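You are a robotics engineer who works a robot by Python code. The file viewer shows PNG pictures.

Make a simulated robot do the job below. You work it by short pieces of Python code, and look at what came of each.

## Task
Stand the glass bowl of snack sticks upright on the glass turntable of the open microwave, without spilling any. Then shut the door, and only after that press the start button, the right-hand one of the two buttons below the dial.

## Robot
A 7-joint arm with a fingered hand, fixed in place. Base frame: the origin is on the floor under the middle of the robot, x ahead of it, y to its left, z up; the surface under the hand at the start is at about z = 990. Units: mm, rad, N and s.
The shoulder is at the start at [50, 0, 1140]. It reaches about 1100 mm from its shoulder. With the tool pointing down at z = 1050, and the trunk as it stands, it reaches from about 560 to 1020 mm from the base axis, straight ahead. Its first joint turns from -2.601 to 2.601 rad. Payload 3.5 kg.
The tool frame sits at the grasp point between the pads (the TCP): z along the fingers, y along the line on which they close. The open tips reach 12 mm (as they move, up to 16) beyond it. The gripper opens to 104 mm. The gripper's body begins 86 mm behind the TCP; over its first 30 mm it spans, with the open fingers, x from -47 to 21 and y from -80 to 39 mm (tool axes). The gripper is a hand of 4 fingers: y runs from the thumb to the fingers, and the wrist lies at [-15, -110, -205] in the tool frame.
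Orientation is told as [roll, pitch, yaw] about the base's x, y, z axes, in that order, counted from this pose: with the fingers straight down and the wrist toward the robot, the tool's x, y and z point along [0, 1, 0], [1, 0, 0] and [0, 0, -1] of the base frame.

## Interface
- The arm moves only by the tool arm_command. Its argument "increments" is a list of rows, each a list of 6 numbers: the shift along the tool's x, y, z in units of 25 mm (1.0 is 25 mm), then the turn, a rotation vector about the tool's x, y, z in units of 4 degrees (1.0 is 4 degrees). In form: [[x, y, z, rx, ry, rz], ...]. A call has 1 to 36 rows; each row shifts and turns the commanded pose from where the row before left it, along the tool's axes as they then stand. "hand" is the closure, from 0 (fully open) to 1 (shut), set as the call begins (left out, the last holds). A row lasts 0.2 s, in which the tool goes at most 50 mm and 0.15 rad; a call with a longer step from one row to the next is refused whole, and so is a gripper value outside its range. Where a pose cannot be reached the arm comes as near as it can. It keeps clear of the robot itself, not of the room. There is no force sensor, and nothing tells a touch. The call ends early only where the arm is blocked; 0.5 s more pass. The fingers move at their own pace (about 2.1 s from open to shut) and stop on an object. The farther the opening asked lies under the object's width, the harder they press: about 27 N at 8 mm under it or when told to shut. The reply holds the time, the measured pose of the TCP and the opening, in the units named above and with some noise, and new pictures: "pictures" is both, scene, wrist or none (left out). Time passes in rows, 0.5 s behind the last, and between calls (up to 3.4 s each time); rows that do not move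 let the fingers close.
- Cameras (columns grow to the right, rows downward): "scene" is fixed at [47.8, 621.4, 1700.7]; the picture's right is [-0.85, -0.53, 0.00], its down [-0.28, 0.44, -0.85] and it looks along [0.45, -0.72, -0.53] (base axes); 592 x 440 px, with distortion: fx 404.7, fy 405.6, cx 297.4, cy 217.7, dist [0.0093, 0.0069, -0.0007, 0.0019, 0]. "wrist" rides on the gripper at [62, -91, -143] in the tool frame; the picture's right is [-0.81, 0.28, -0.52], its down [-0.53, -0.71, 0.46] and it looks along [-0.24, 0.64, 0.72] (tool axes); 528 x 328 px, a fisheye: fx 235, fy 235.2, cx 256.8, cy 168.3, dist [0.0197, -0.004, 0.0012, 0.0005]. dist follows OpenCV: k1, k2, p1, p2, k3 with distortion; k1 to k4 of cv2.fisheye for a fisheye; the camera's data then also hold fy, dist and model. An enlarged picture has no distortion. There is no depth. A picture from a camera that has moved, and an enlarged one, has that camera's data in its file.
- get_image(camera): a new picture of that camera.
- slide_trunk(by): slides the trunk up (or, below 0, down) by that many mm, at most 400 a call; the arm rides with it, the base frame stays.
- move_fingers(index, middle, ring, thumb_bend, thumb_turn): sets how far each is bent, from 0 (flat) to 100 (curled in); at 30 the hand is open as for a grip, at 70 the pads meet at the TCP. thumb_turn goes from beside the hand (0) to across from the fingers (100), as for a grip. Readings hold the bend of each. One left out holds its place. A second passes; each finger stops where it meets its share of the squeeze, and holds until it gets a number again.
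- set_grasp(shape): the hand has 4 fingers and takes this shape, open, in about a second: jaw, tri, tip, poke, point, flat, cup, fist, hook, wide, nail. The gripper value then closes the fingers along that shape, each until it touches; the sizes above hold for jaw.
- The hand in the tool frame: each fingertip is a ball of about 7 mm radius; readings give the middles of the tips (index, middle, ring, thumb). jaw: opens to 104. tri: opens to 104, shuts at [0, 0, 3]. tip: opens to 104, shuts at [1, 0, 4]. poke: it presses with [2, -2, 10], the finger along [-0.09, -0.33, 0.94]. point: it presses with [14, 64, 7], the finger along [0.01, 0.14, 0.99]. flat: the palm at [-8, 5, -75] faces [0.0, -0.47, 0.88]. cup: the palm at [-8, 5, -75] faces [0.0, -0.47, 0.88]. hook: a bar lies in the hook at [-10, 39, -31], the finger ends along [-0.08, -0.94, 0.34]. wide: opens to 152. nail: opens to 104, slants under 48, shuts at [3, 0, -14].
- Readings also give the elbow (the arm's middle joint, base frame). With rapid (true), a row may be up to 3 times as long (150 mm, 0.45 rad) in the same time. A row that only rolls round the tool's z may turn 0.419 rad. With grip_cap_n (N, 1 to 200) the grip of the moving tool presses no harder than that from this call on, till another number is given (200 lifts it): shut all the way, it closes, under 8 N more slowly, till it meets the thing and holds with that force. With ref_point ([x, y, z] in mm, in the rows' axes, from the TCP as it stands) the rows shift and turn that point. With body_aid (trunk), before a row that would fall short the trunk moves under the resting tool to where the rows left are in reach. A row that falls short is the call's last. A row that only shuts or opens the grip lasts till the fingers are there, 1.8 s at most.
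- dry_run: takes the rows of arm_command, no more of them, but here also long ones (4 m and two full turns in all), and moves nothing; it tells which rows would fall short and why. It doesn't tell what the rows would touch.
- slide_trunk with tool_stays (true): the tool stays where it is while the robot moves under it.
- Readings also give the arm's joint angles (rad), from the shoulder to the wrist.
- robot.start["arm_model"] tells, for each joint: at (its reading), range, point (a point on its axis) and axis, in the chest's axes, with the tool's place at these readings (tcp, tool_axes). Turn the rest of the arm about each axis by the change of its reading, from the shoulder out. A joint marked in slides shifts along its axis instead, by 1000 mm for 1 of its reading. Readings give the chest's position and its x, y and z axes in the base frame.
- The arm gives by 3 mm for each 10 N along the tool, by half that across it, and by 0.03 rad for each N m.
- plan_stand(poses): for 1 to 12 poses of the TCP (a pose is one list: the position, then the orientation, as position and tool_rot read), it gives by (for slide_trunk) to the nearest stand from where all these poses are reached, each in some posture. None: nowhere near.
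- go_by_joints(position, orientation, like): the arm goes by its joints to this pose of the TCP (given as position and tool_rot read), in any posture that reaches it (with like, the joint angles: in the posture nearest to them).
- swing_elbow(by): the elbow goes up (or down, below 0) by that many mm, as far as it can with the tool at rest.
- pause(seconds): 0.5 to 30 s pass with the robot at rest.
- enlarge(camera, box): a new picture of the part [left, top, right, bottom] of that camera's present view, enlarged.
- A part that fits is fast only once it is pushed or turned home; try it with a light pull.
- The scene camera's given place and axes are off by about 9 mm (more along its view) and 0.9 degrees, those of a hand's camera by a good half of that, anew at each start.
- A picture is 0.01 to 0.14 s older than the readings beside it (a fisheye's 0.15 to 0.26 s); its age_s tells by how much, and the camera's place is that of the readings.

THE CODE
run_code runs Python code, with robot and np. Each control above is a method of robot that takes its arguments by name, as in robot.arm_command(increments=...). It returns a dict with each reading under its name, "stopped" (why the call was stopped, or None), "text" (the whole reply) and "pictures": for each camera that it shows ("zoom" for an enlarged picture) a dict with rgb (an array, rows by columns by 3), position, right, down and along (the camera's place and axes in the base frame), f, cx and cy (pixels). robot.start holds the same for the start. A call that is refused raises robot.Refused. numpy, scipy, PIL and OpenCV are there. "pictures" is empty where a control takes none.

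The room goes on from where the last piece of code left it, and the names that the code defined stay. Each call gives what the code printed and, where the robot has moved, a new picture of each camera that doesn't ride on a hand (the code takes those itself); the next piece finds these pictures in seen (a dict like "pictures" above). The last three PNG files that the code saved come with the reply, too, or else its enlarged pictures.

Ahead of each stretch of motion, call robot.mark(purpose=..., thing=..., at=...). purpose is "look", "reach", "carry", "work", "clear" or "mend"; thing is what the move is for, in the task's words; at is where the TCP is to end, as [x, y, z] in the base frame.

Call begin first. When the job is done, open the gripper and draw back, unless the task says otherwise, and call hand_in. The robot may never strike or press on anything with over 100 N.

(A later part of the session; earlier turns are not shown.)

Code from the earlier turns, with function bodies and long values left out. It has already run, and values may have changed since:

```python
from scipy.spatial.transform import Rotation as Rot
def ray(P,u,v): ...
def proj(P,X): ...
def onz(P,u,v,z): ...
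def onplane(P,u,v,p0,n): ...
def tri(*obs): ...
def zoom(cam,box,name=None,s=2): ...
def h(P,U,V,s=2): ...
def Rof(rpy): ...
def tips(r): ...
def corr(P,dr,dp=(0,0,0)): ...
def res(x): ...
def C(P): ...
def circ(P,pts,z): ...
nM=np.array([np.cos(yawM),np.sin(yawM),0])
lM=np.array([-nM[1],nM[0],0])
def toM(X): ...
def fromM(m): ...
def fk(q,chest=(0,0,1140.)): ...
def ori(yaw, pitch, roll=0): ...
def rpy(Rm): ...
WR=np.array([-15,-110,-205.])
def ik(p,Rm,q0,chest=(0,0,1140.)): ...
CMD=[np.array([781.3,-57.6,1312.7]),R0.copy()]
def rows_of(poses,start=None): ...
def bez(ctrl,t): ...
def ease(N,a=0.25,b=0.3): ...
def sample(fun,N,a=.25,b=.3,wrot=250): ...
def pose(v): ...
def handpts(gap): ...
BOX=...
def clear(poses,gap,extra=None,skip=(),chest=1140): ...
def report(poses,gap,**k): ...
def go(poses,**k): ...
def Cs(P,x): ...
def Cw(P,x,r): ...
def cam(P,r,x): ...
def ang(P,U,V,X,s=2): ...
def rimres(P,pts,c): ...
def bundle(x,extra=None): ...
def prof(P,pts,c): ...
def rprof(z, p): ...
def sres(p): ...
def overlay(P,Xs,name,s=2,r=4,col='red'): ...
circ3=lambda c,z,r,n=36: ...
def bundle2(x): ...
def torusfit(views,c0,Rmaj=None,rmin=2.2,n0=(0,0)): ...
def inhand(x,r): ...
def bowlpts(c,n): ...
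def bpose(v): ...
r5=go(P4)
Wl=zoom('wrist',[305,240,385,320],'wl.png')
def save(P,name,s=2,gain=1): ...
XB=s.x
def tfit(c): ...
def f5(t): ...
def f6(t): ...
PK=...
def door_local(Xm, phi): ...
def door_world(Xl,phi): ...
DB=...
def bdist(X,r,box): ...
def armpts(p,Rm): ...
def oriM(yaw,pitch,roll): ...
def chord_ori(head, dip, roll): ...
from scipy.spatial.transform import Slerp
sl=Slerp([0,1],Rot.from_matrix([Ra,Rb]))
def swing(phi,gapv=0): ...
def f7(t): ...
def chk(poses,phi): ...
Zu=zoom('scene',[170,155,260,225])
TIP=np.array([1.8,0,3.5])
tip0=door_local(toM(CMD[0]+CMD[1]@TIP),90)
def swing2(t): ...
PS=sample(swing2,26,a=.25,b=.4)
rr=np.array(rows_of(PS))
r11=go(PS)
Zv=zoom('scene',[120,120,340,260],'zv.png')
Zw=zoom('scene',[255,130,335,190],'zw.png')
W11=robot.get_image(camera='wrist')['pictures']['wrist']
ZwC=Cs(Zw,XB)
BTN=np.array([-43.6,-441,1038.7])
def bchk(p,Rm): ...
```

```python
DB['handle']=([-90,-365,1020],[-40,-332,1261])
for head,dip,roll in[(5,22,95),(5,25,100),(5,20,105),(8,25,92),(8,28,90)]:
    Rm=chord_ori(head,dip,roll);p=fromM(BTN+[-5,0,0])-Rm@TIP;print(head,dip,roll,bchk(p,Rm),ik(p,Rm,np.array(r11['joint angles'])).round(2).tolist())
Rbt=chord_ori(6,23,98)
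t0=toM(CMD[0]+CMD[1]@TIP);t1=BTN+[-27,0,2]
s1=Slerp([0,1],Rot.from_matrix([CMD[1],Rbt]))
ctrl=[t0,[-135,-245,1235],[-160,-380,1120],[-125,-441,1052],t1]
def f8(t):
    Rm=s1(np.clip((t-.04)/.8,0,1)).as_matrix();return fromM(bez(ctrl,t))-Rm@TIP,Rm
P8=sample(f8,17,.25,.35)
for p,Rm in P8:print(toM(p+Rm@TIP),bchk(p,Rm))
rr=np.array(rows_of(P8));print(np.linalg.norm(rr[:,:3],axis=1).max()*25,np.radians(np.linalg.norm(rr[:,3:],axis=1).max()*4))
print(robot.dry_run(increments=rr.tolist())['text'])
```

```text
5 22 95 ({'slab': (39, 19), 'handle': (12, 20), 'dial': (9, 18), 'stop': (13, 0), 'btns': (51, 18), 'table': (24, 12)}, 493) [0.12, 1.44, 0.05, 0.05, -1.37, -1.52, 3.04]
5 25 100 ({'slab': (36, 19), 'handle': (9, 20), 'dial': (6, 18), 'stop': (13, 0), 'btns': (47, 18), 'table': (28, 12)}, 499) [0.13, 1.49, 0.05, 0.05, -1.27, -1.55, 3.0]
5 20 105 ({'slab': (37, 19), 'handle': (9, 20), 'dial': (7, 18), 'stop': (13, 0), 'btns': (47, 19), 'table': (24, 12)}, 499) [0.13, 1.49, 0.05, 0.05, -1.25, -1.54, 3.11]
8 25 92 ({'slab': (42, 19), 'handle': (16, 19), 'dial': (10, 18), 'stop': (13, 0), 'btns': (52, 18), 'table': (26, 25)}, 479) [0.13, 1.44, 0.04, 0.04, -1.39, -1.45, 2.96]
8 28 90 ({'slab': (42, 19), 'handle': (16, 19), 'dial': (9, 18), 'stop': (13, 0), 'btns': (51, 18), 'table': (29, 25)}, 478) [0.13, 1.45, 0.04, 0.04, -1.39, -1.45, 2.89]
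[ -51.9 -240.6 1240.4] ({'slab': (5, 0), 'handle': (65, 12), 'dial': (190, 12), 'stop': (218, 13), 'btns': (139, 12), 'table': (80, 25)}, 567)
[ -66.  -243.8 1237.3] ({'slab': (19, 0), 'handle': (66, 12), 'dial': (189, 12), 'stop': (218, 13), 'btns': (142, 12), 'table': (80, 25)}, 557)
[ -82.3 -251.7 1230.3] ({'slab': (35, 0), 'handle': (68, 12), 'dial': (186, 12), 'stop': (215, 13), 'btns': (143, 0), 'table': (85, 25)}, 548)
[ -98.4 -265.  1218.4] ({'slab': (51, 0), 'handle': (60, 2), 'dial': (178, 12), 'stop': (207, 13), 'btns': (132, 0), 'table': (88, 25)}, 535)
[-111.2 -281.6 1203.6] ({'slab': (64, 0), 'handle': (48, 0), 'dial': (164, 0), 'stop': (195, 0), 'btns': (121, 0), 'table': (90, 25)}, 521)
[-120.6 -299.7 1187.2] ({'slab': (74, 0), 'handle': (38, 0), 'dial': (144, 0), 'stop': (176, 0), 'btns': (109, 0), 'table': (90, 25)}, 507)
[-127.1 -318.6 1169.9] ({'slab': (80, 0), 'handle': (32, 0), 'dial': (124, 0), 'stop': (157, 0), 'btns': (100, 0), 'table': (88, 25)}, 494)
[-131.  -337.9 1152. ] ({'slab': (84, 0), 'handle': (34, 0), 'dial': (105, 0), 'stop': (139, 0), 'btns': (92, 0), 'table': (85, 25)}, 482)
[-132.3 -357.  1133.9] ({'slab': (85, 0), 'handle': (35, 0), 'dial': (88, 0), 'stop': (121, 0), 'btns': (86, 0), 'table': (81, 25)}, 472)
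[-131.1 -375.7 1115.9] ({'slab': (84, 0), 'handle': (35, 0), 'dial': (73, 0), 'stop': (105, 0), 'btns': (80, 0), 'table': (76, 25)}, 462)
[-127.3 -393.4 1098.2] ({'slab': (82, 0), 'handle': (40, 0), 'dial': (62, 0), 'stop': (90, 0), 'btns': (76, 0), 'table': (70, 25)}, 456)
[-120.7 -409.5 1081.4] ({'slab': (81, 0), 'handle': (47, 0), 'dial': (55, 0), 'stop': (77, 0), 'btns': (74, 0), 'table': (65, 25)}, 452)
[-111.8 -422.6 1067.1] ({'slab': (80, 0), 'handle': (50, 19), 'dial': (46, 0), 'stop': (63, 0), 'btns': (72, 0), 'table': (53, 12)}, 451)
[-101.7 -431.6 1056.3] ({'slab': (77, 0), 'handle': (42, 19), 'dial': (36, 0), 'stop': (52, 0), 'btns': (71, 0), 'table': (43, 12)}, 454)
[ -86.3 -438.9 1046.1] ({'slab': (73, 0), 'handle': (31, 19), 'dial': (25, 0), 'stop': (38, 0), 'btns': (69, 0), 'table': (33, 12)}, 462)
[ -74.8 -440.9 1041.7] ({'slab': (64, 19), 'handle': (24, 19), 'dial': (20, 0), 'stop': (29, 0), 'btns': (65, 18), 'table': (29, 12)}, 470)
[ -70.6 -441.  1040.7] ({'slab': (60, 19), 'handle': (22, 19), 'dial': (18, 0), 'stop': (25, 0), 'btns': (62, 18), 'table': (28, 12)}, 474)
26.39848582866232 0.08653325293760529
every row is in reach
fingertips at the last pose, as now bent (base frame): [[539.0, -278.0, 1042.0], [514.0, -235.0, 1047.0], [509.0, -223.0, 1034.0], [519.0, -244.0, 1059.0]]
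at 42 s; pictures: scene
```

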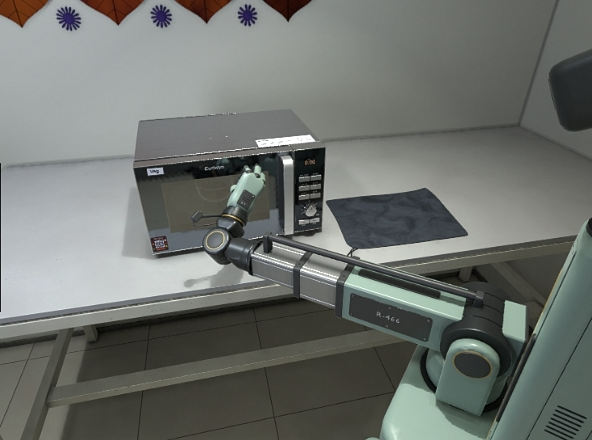

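```python
PK[17,:3]=[6,-3,-41]
best=[]
for head in(8,12,16,20):
  for dip in(18,22,26,30):
    for roll in(80,84,88,92):
        Rm=chord_ori(head,dip,roll);p=fromM(BTN+[-5,0,0])-Rm@TIP;d,b=bchk(p,Rm);q=ik(p,Rm,np.array(r11['joint angles']))
        b2=bchk(p-nM*60+[0,0,15],Rm)[1]
        if q[6]<2.92 and b2>412:best.append((min(d['dial'][0]*1.5,d['handle'][0],d['table'][0]),head,dip,roll,d['dial'],d['handle'],d['table'],b,b2,round(q[6],2)))
for b in sorted(best,reverse=True)[:10]:print(b)
```

```text
(13.5, 12, 30, 92, (9, 18), (19, 19), (31, 12), 466, 416, np.float64(2.84))
(13.5, 8, 30, 88, (9, 18), (16, 19), (29, 25), 476, 426, np.float64(2.85))
(13.5, 8, 30, 84, (9, 2), (17, 19), (19, 25), 471, 421, np.float64(2.84))
(12.0, 8, 30, 92, (8, 18), (14, 20), (31, 12), 481, 432, np.float64(2.86))
(9, 8, 30, 80, (9, 2), (18, 19), (9, 25), 465, 415, np.float64(2.83))
at 42 s; pictures: none, as the robot has not moved
```

```python
Rbt=chord_ori(10,28,90)
t1=BTN+[-24,0,4]
s1=Slerp([0,1],Rot.from_matrix([CMD[1],Rbt]))
ctrl=[t0,[-135,-245,1235],[-150,-375,1120],[-112,-441,1060],t1]
P8=sample(f8,17,.25,.35)
L=[bchk(p,Rm) for p,Rm in P8];print({k:min(l[0][k][0] for l in L[1:]) for k in L[0][0]},min(l[1] for l in L))
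dr=robot.dry_run(increments=rows_of(P8));print(dr['text'])
if 'every row is in reach' in dr['text']:
    robot.mark(purpose='reach',thing='start button',at=P8[-1][0].tolist())
    r12=go(P8)
    print('tip',toM(tips(r12)[0]))
    Zx=zoom('scene',[275,185,345,240],'zx.png')
    Zy=zoom('scene',[255,130,335,190],'zy.png')
    Wq=zoom('wrist',[190,150,310,270],'wq.png')
```

```text
{'slab': 18, 'handle': 25, 'dial': 15, 'stop': 23, 'btns': 61, 'table': 33} 436
every row is in reach
fingertips at the last pose, as now bent (base frame): [[541.0, -280.0, 1044.0], [511.0, -240.0, 1050.0], [503.0, -230.0, 1038.0], [519.0, -247.0, 1062.0]]
time_s: 46.2
position: [537.8, -279.2, 1043.8]
tool_rot: [1.198, -0.155, -2.426]
finger_gap: 0.0
shape: poke
bend: [71.0, 93.0, 95.0, 100.0, 100.0]
fingertips: [[1.7, 1.5, 3.0], [-9.1, -4.2, -46.7], [-25.2, -7.6, -55.1], [6.1, -3.1, -41.2]]
joint angles: [0.12, 1.452, 0.021, 0.033, -1.391, -1.426, 2.882]
elbow: [399.1, -43.2, 1101.0]
joints allow a turn about the tool's z of: [0.175, -0.873]
trunk travel left (down, up): [-625.0, 85.0]
chest position: [0.1, 0.4, 1138.9]
chest axes: [[1.0, 0.0, 0.0005], [0.0, 1.0, -0.0003], [-0.0005, 0.0003, 1.0]]
stopped None err [ 0.7 -0.9  1.5] [0.1 0.1 0.1]
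tip [ -67.1 -442.6 1044.5]
at 46 s; pictures: scene, zx.png, zy.png, wq.png
```

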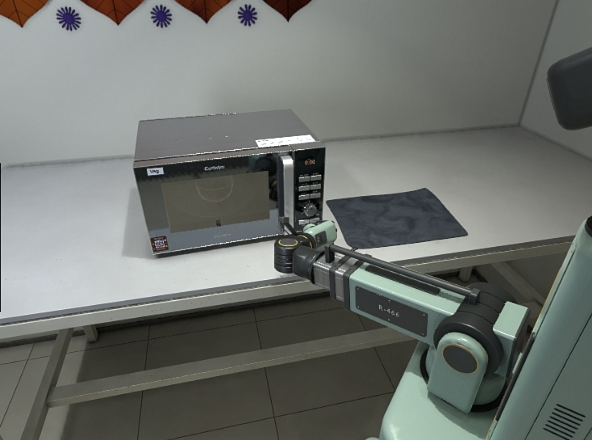

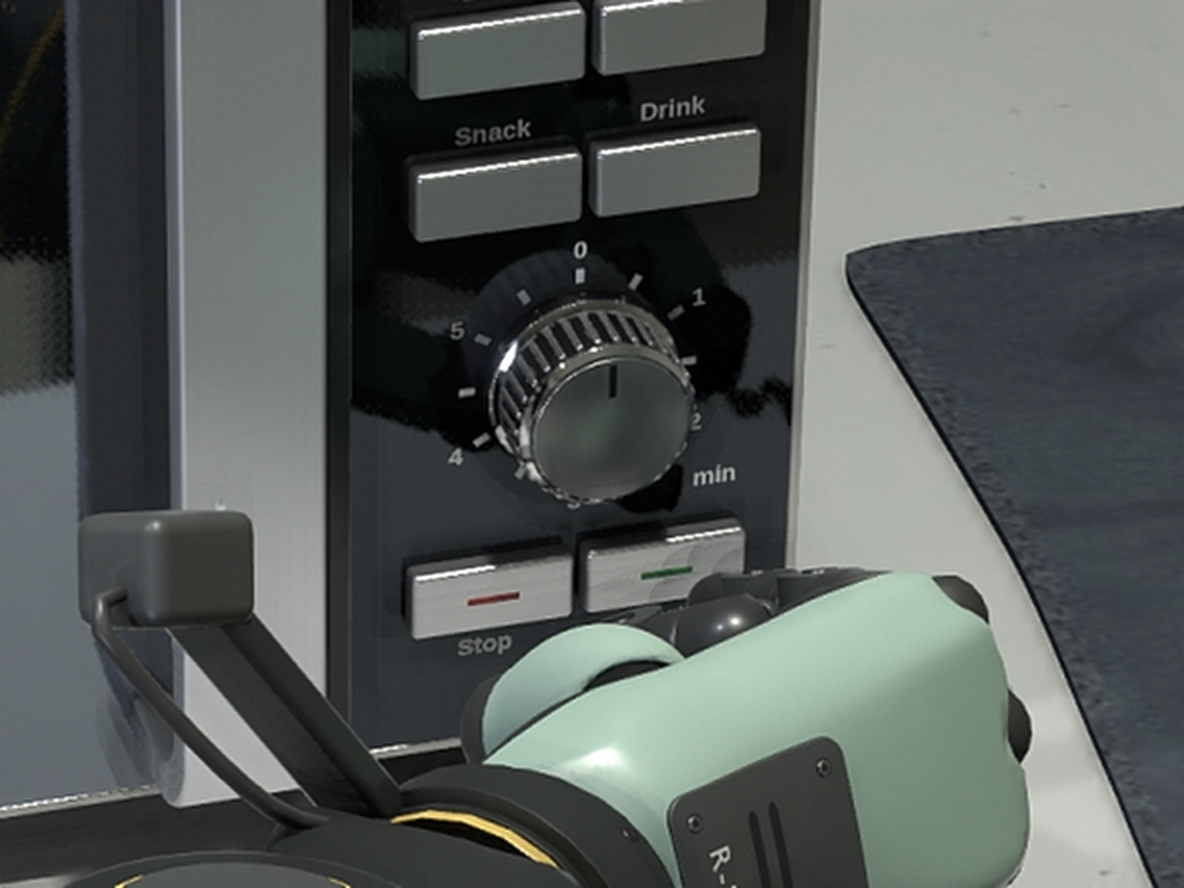

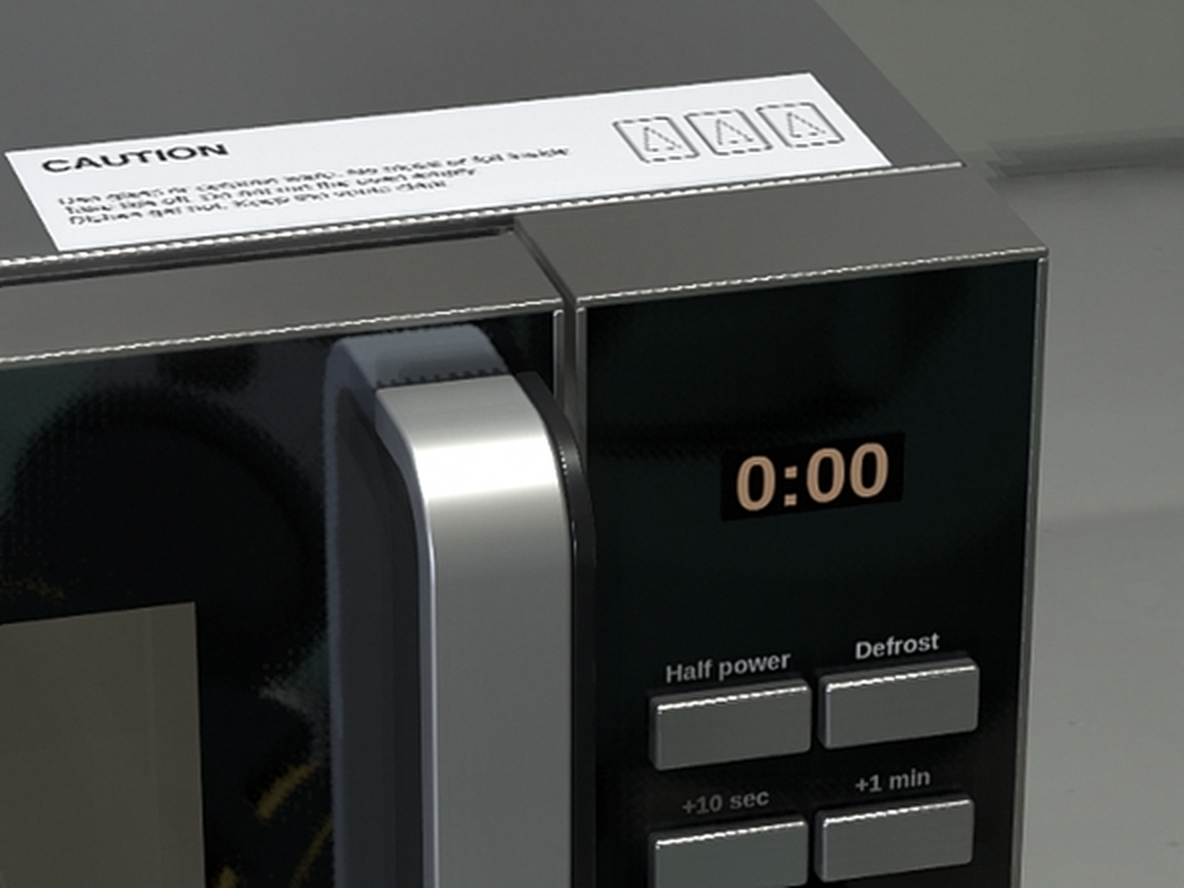

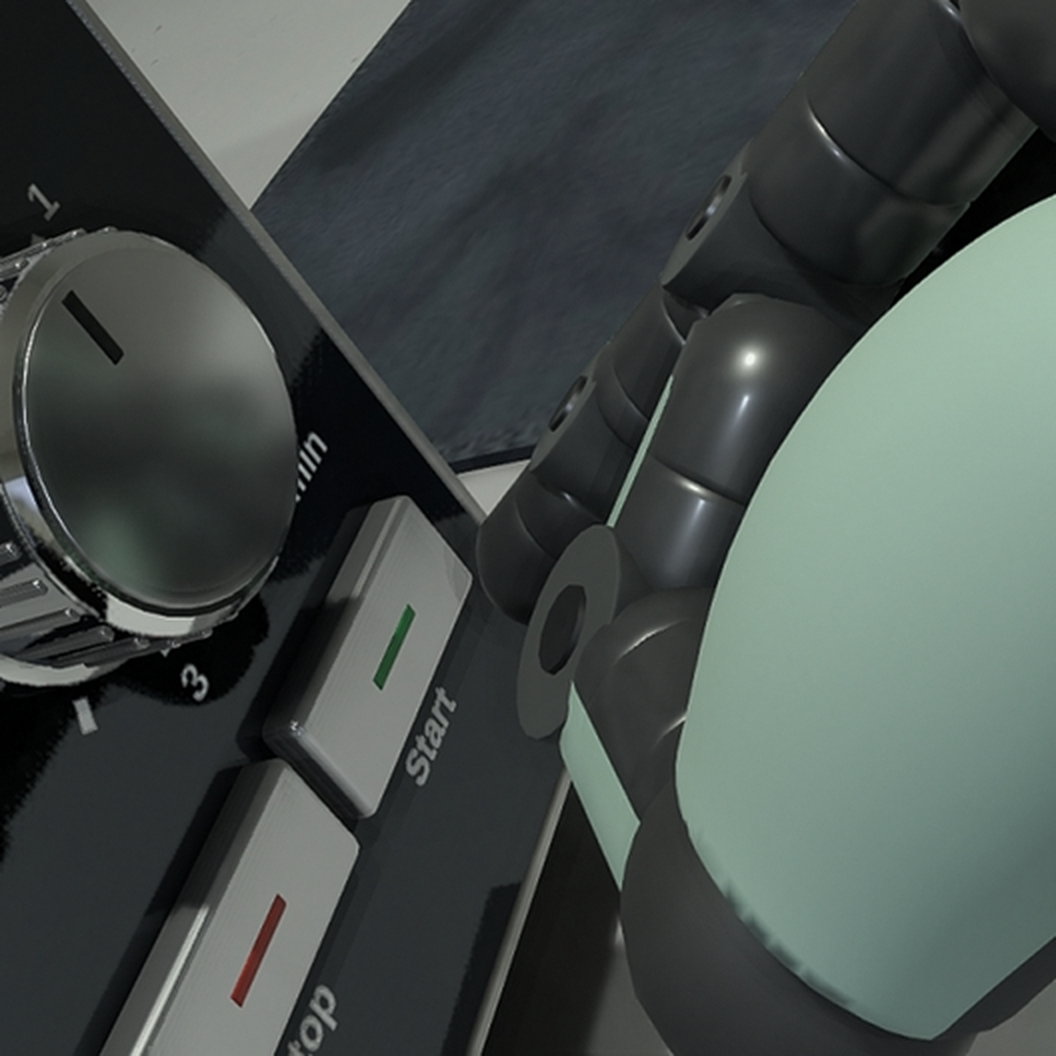

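```python
WqC=Cw(Wq,XB,r12);ZxC=Cs(Zx,XB)
B,e=tri(h(ZxC,667,573),h(WqC,395,647));print('start',toM(B),e)
B2,e=tri(h(ZxC,494,599),h(WqC,259,950));print('stop',toM(B2),e)
B3,e=tri(h(ZxC,667,573),h(WqC,395,647),h(Cw(Wl,XB,r5),594,665));print('start3',toM(B3),e)
Tt,e=tri(h(ZxC,722,606),h(WqC,533,566));print('tip seen',toM(Tt),e,'read',toM(tips(r12)[0]))
print(proj(WqC,tips(r12))*2+.5,proj(ZxC,tips(r12))*2+.5,Wq['f'],Zx['f'])
print('dial face',toM(tri(h(ZxC,613,397),h(WqC,118,358))[0]))
```

```text
start [ -45.1 -438.9 1041. ] [1.3, 1.3]
stop [ -44.5 -405.3 1040.6] [1.2, 1.2]
start3 [ -43.  -440.1 1039. ] [0.9, 1.8, 1.0]
tip seen [ -61.4 -444.4 1042.6] [1.1, 1.1] read [ -67.1 -442.6 1044.5]
[[ 573.6  563.2]
 [1000.5  505. ]
 [1238.   615.1]
 [ 802.1  418.1]] [[724.3 608.5]
 [744.1 728.8]
 [749.1 829.8]
 [729.9 639.5]] 950.3 3275.5
dial face [ -63.3 -420.7 1092.5]
at 46 s; pictures: none, as the robot has not moved
```

```python
ta=toM(CMD[0]+CMD[1]@TIP);tb=np.array([-47.5,-439.8,1038.8])
ctrl=[ta,[-58,-440,1039],tb]
P9=[(fromM(bez(ctrl,t))-Rbt@TIP,Rbt) for t in ease(5,.3,.5)]
robot.mark(purpose='work',thing='start button',at=P9[-1][0].tolist())
r13=go(P9);print('tip',toM(tips(r13)[0]))
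Zz=zoom('scene',[230,135,350,240],'zz.png')
Wr=zoom('wrist',[190,150,310,270],'wr.png')
```

```text
time_s: 47.4
position: [549.5, -289.3, 1039.1]
tool_rot: [1.2, -0.155, -2.428]
finger_gap: 0.0
shape: poke
bend: [71.0, 93.0, 95.0, 100.0, 100.0]
fingertips: [[1.7, 1.5, 3.0], [-9.1, -4.2, -46.7], [-25.2, -7.6, -55.1], [6.1, -3.1, -41.2]]
joint angles: [0.136, 1.445, 0.03, 0.04, -1.393, -1.41, 2.885]
elbow: [411.5, -50.1, 1094.3]
joints allow a turn about the tool's z of: [0.175, -1.047]
trunk travel left (down, up): [-625.0, 85.0]
chest position: [-0.8, 0.6, 1139.2]
chest axes: [[1.0, 0.0001, 0.0012], [-0.0001, 1.0, -0.0009], [-0.0012, 0.0009, 1.0]]
stopped None err [-3.3  1.5  0.7] [0.1 0.  0. ]
tip [ -51.7 -442.3 1039.8]
at 49 s; pictures: scene, zz.png, wr.png
```

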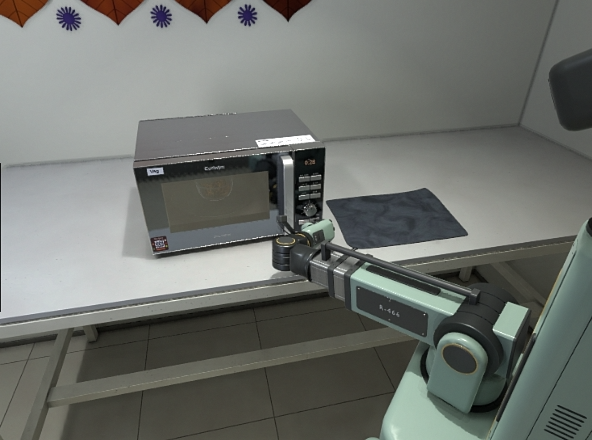

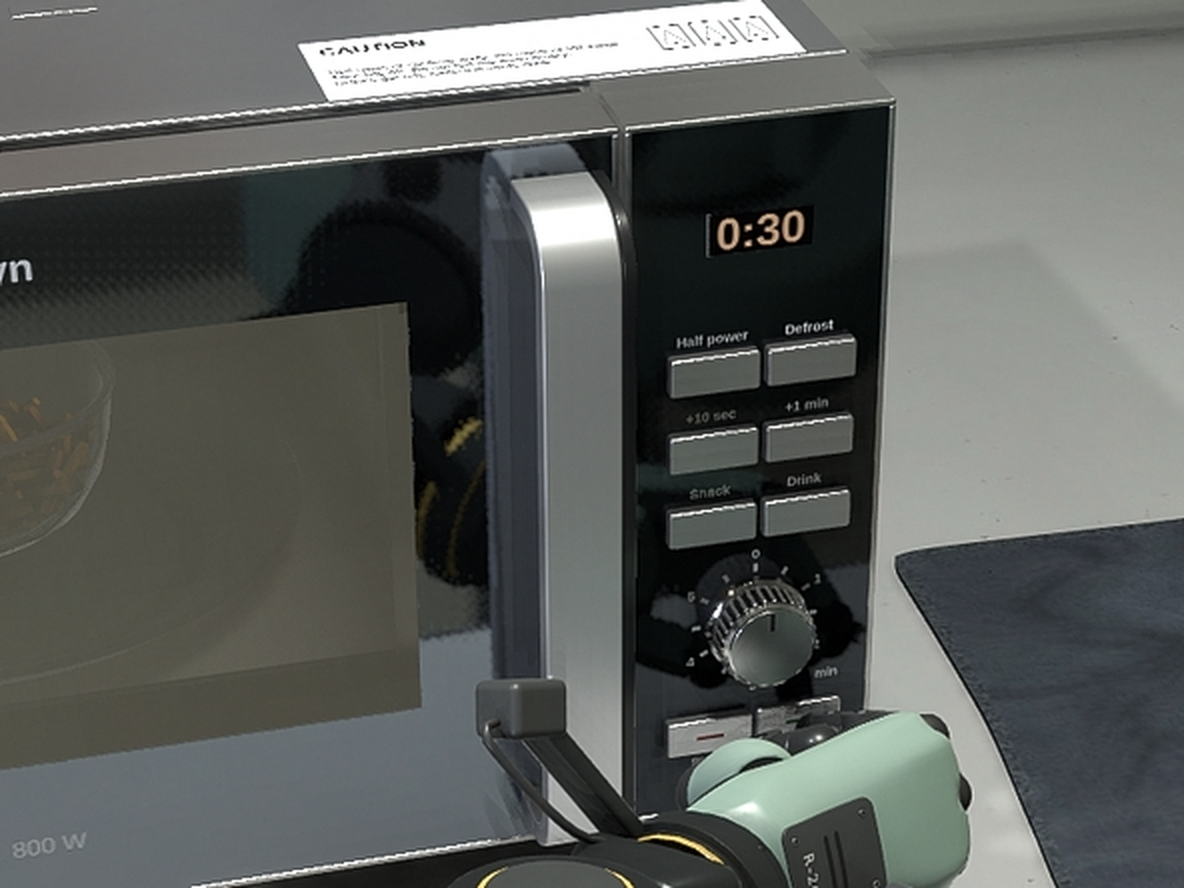

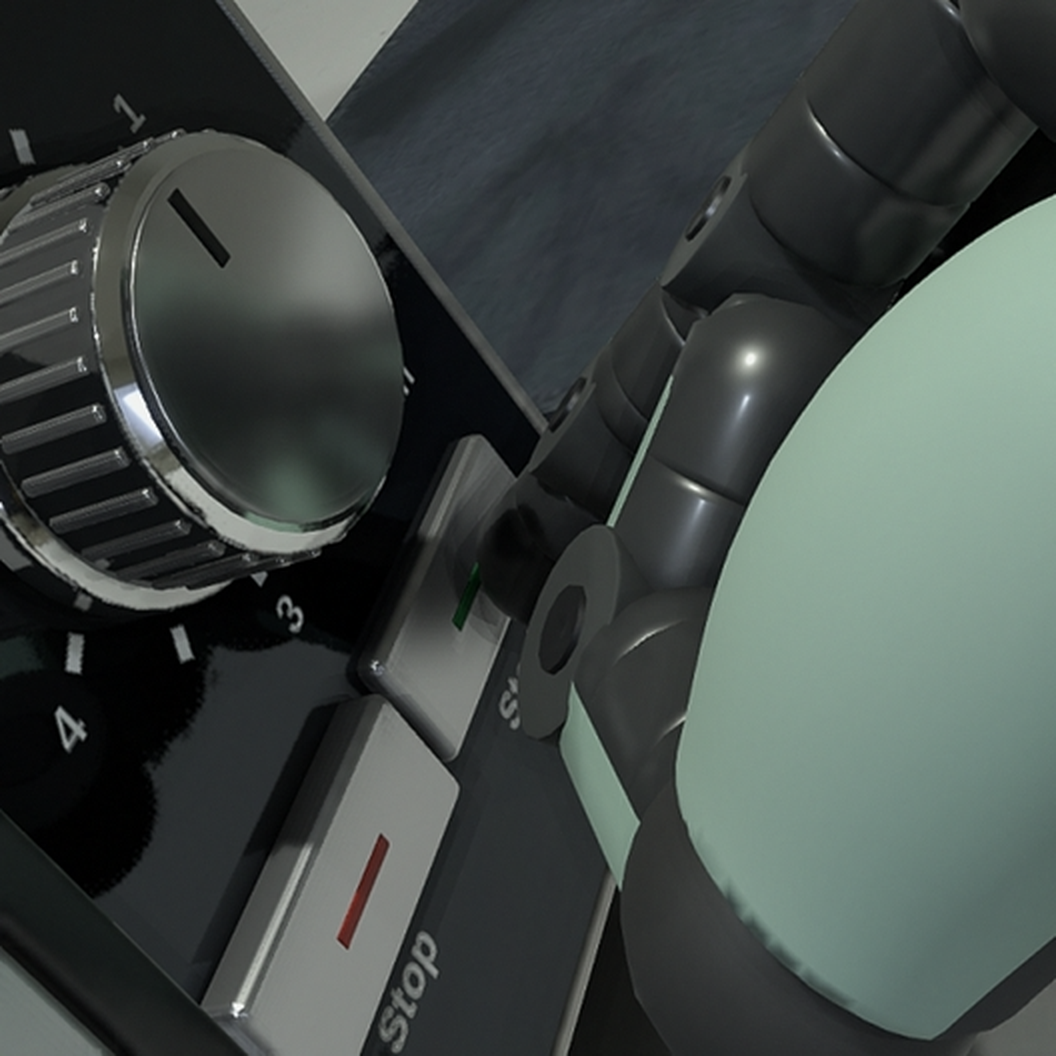

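```python
ta=toM(CMD[0]+CMD[1]@TIP);Rend=chord_ori(-6,30,72)
s1=Slerp([0,1],Rot.from_matrix([CMD[1],Rend]))
ctrl=[ta,[-105,-440,1045],[-150,-420,1100],[-175,-385,1165]]
def f10(t):
    Rm=s1(np.clip((t-.25)/.75,0,1)).as_matrix();return fromM(bez(ctrl,t))-Rm@TIP,Rm
P10=sample(f10,10,.3,.35)
L=[bchk(p,Rm) for p,Rm in P10];mn={k:min(l[0][k][0] for l in L) for k in L[0][0]};print(mn,min(l[1] for l in L),clear(P10[-1:],104,skip=('door','hooks','handle')))
dr=robot.dry_run(increments=rows_of(P10));print(dr['text'])
if 'every row is in reach' in dr['text'] and min(mn.values())>5:
    robot.mark(purpose='clear',thing='start button',at=P10[-1][0].tolist())
    r14=go(P10)
    r15=robot.set_grasp(shape='jaw');print(r15['text'])
    Z2=zoom('scene',[120,110,340,265],'z2.png')
    Z3=zoom('scene',[320,170,480,260],'z3.png')
```

```text
{'slab': 49, 'handle': 18, 'dial': 12, 'stop': 14, 'btns': 54, 'table': 30} 429 {'top': (183, 0, 24), 'floor': (180, 0, 24), 'left': (320, 0, 33), 'right': (154, 0, 24), 'back': (464, 0, 24), 'panel': (120, 0, 24), 'dial': (124, 0, 24), 'table': (141, 0, 24), 'btns': (121, 0, 24), 'stop': (152, 0, 24)}
every row is in reach
fingertips at the last pose, as now bent (base frame): [[497.0, -169.0, 1166.0], [475.0, -122.0, 1169.0], [466.0, -113.0, 1157.0], [484.0, -129.0, 1181.0]]
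time_s: 56.6
position: [495.1, -164.7, 1164.9]
tool_rot: [1.227, -0.429, -2.559]
finger_gap: 0.0
shape: poke
bend: [71.0, 93.0, 95.0, 100.0, 100.0]
fingertips: [[1.7, 1.5, 3.0], [-9.1, -4.2, -46.7], [-25.2, -7.6, -55.1], [6.1, -3.1, -41.2]]
joint angles: [-0.154, 1.637, 0.017, 0.028, -1.597, -1.859, 2.527]
elbow: [391.9, 54.3, 1164.3]
joints allow a turn about the tool's z of: [0.524, -0.349]
trunk travel left (down, up): [-625.0, 85.0]
chest position: [0.2, 0.7, 1139.4]
chest axes: [[1.0, 0.0, 0.0005], [0.0, 1.0, -0.0004], [-0.0005, 0.0004, 1.0]]
stopped None err [ 0.1 -0.1  0.4] [0.2 0.  0.2]
time_s: 57.9
position: [495.1, -164.7, 1165.0]
tool_rot: [1.227, -0.43, -2.561]
finger_gap: 92.5
shape: jaw
bend: [33.0, 35.0, 37.0, 36.0, 98.0]
fingertips: [[5.3, 53.9, 4.4], [-11.1, 53.4, 4.2], [-26.2, 51.4, 1.7], [-0.4, -56.7, 1.5]]
joint angles: [-0.154, 1.637, 0.017, 0.028, -1.597, -1.859, 2.527]
elbow: [391.9, 54.3, 1164.3]
trunk travel left (down, up): [-625.0, 85.0]
chest position: [0.2, 0.7, 1139.4]
chest axes: [[1.0, 0.0, 0.0005], [0.0, 1.0, -0.0004], [-0.0005, 0.0004, 1.0]]
at 60 s; pictures: scene, z2.png, z3.png
```

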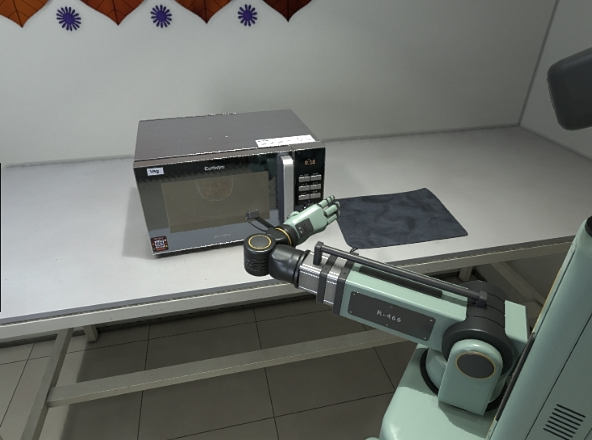

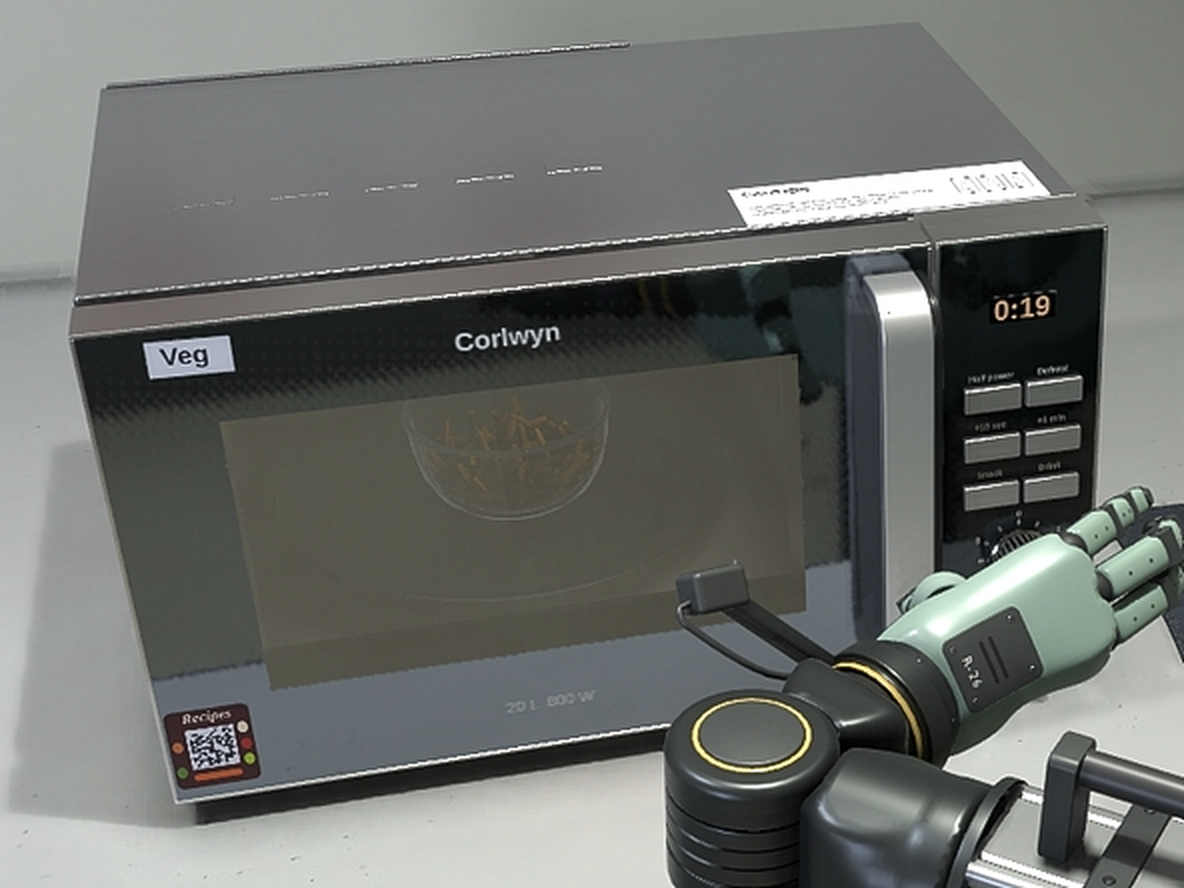

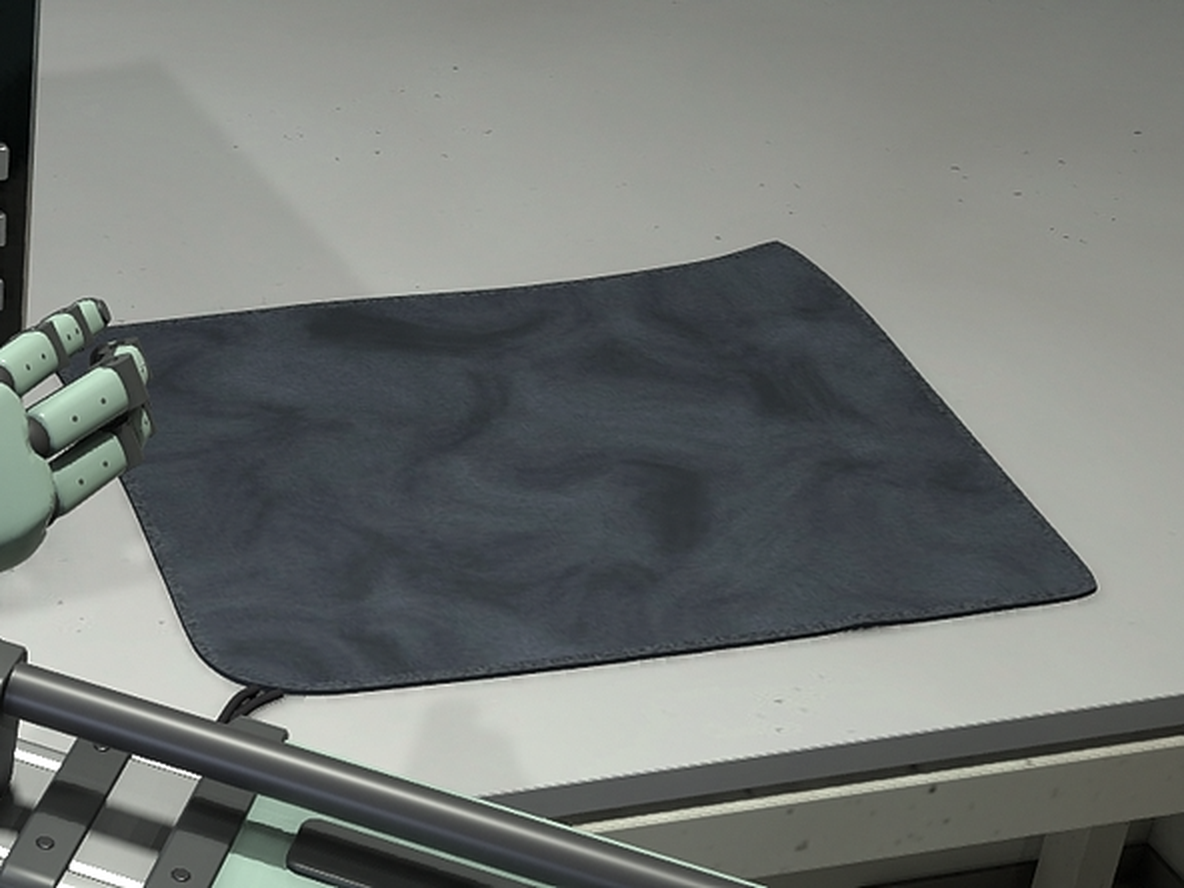

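Request:
hand_in()

```text
Handed in.
```

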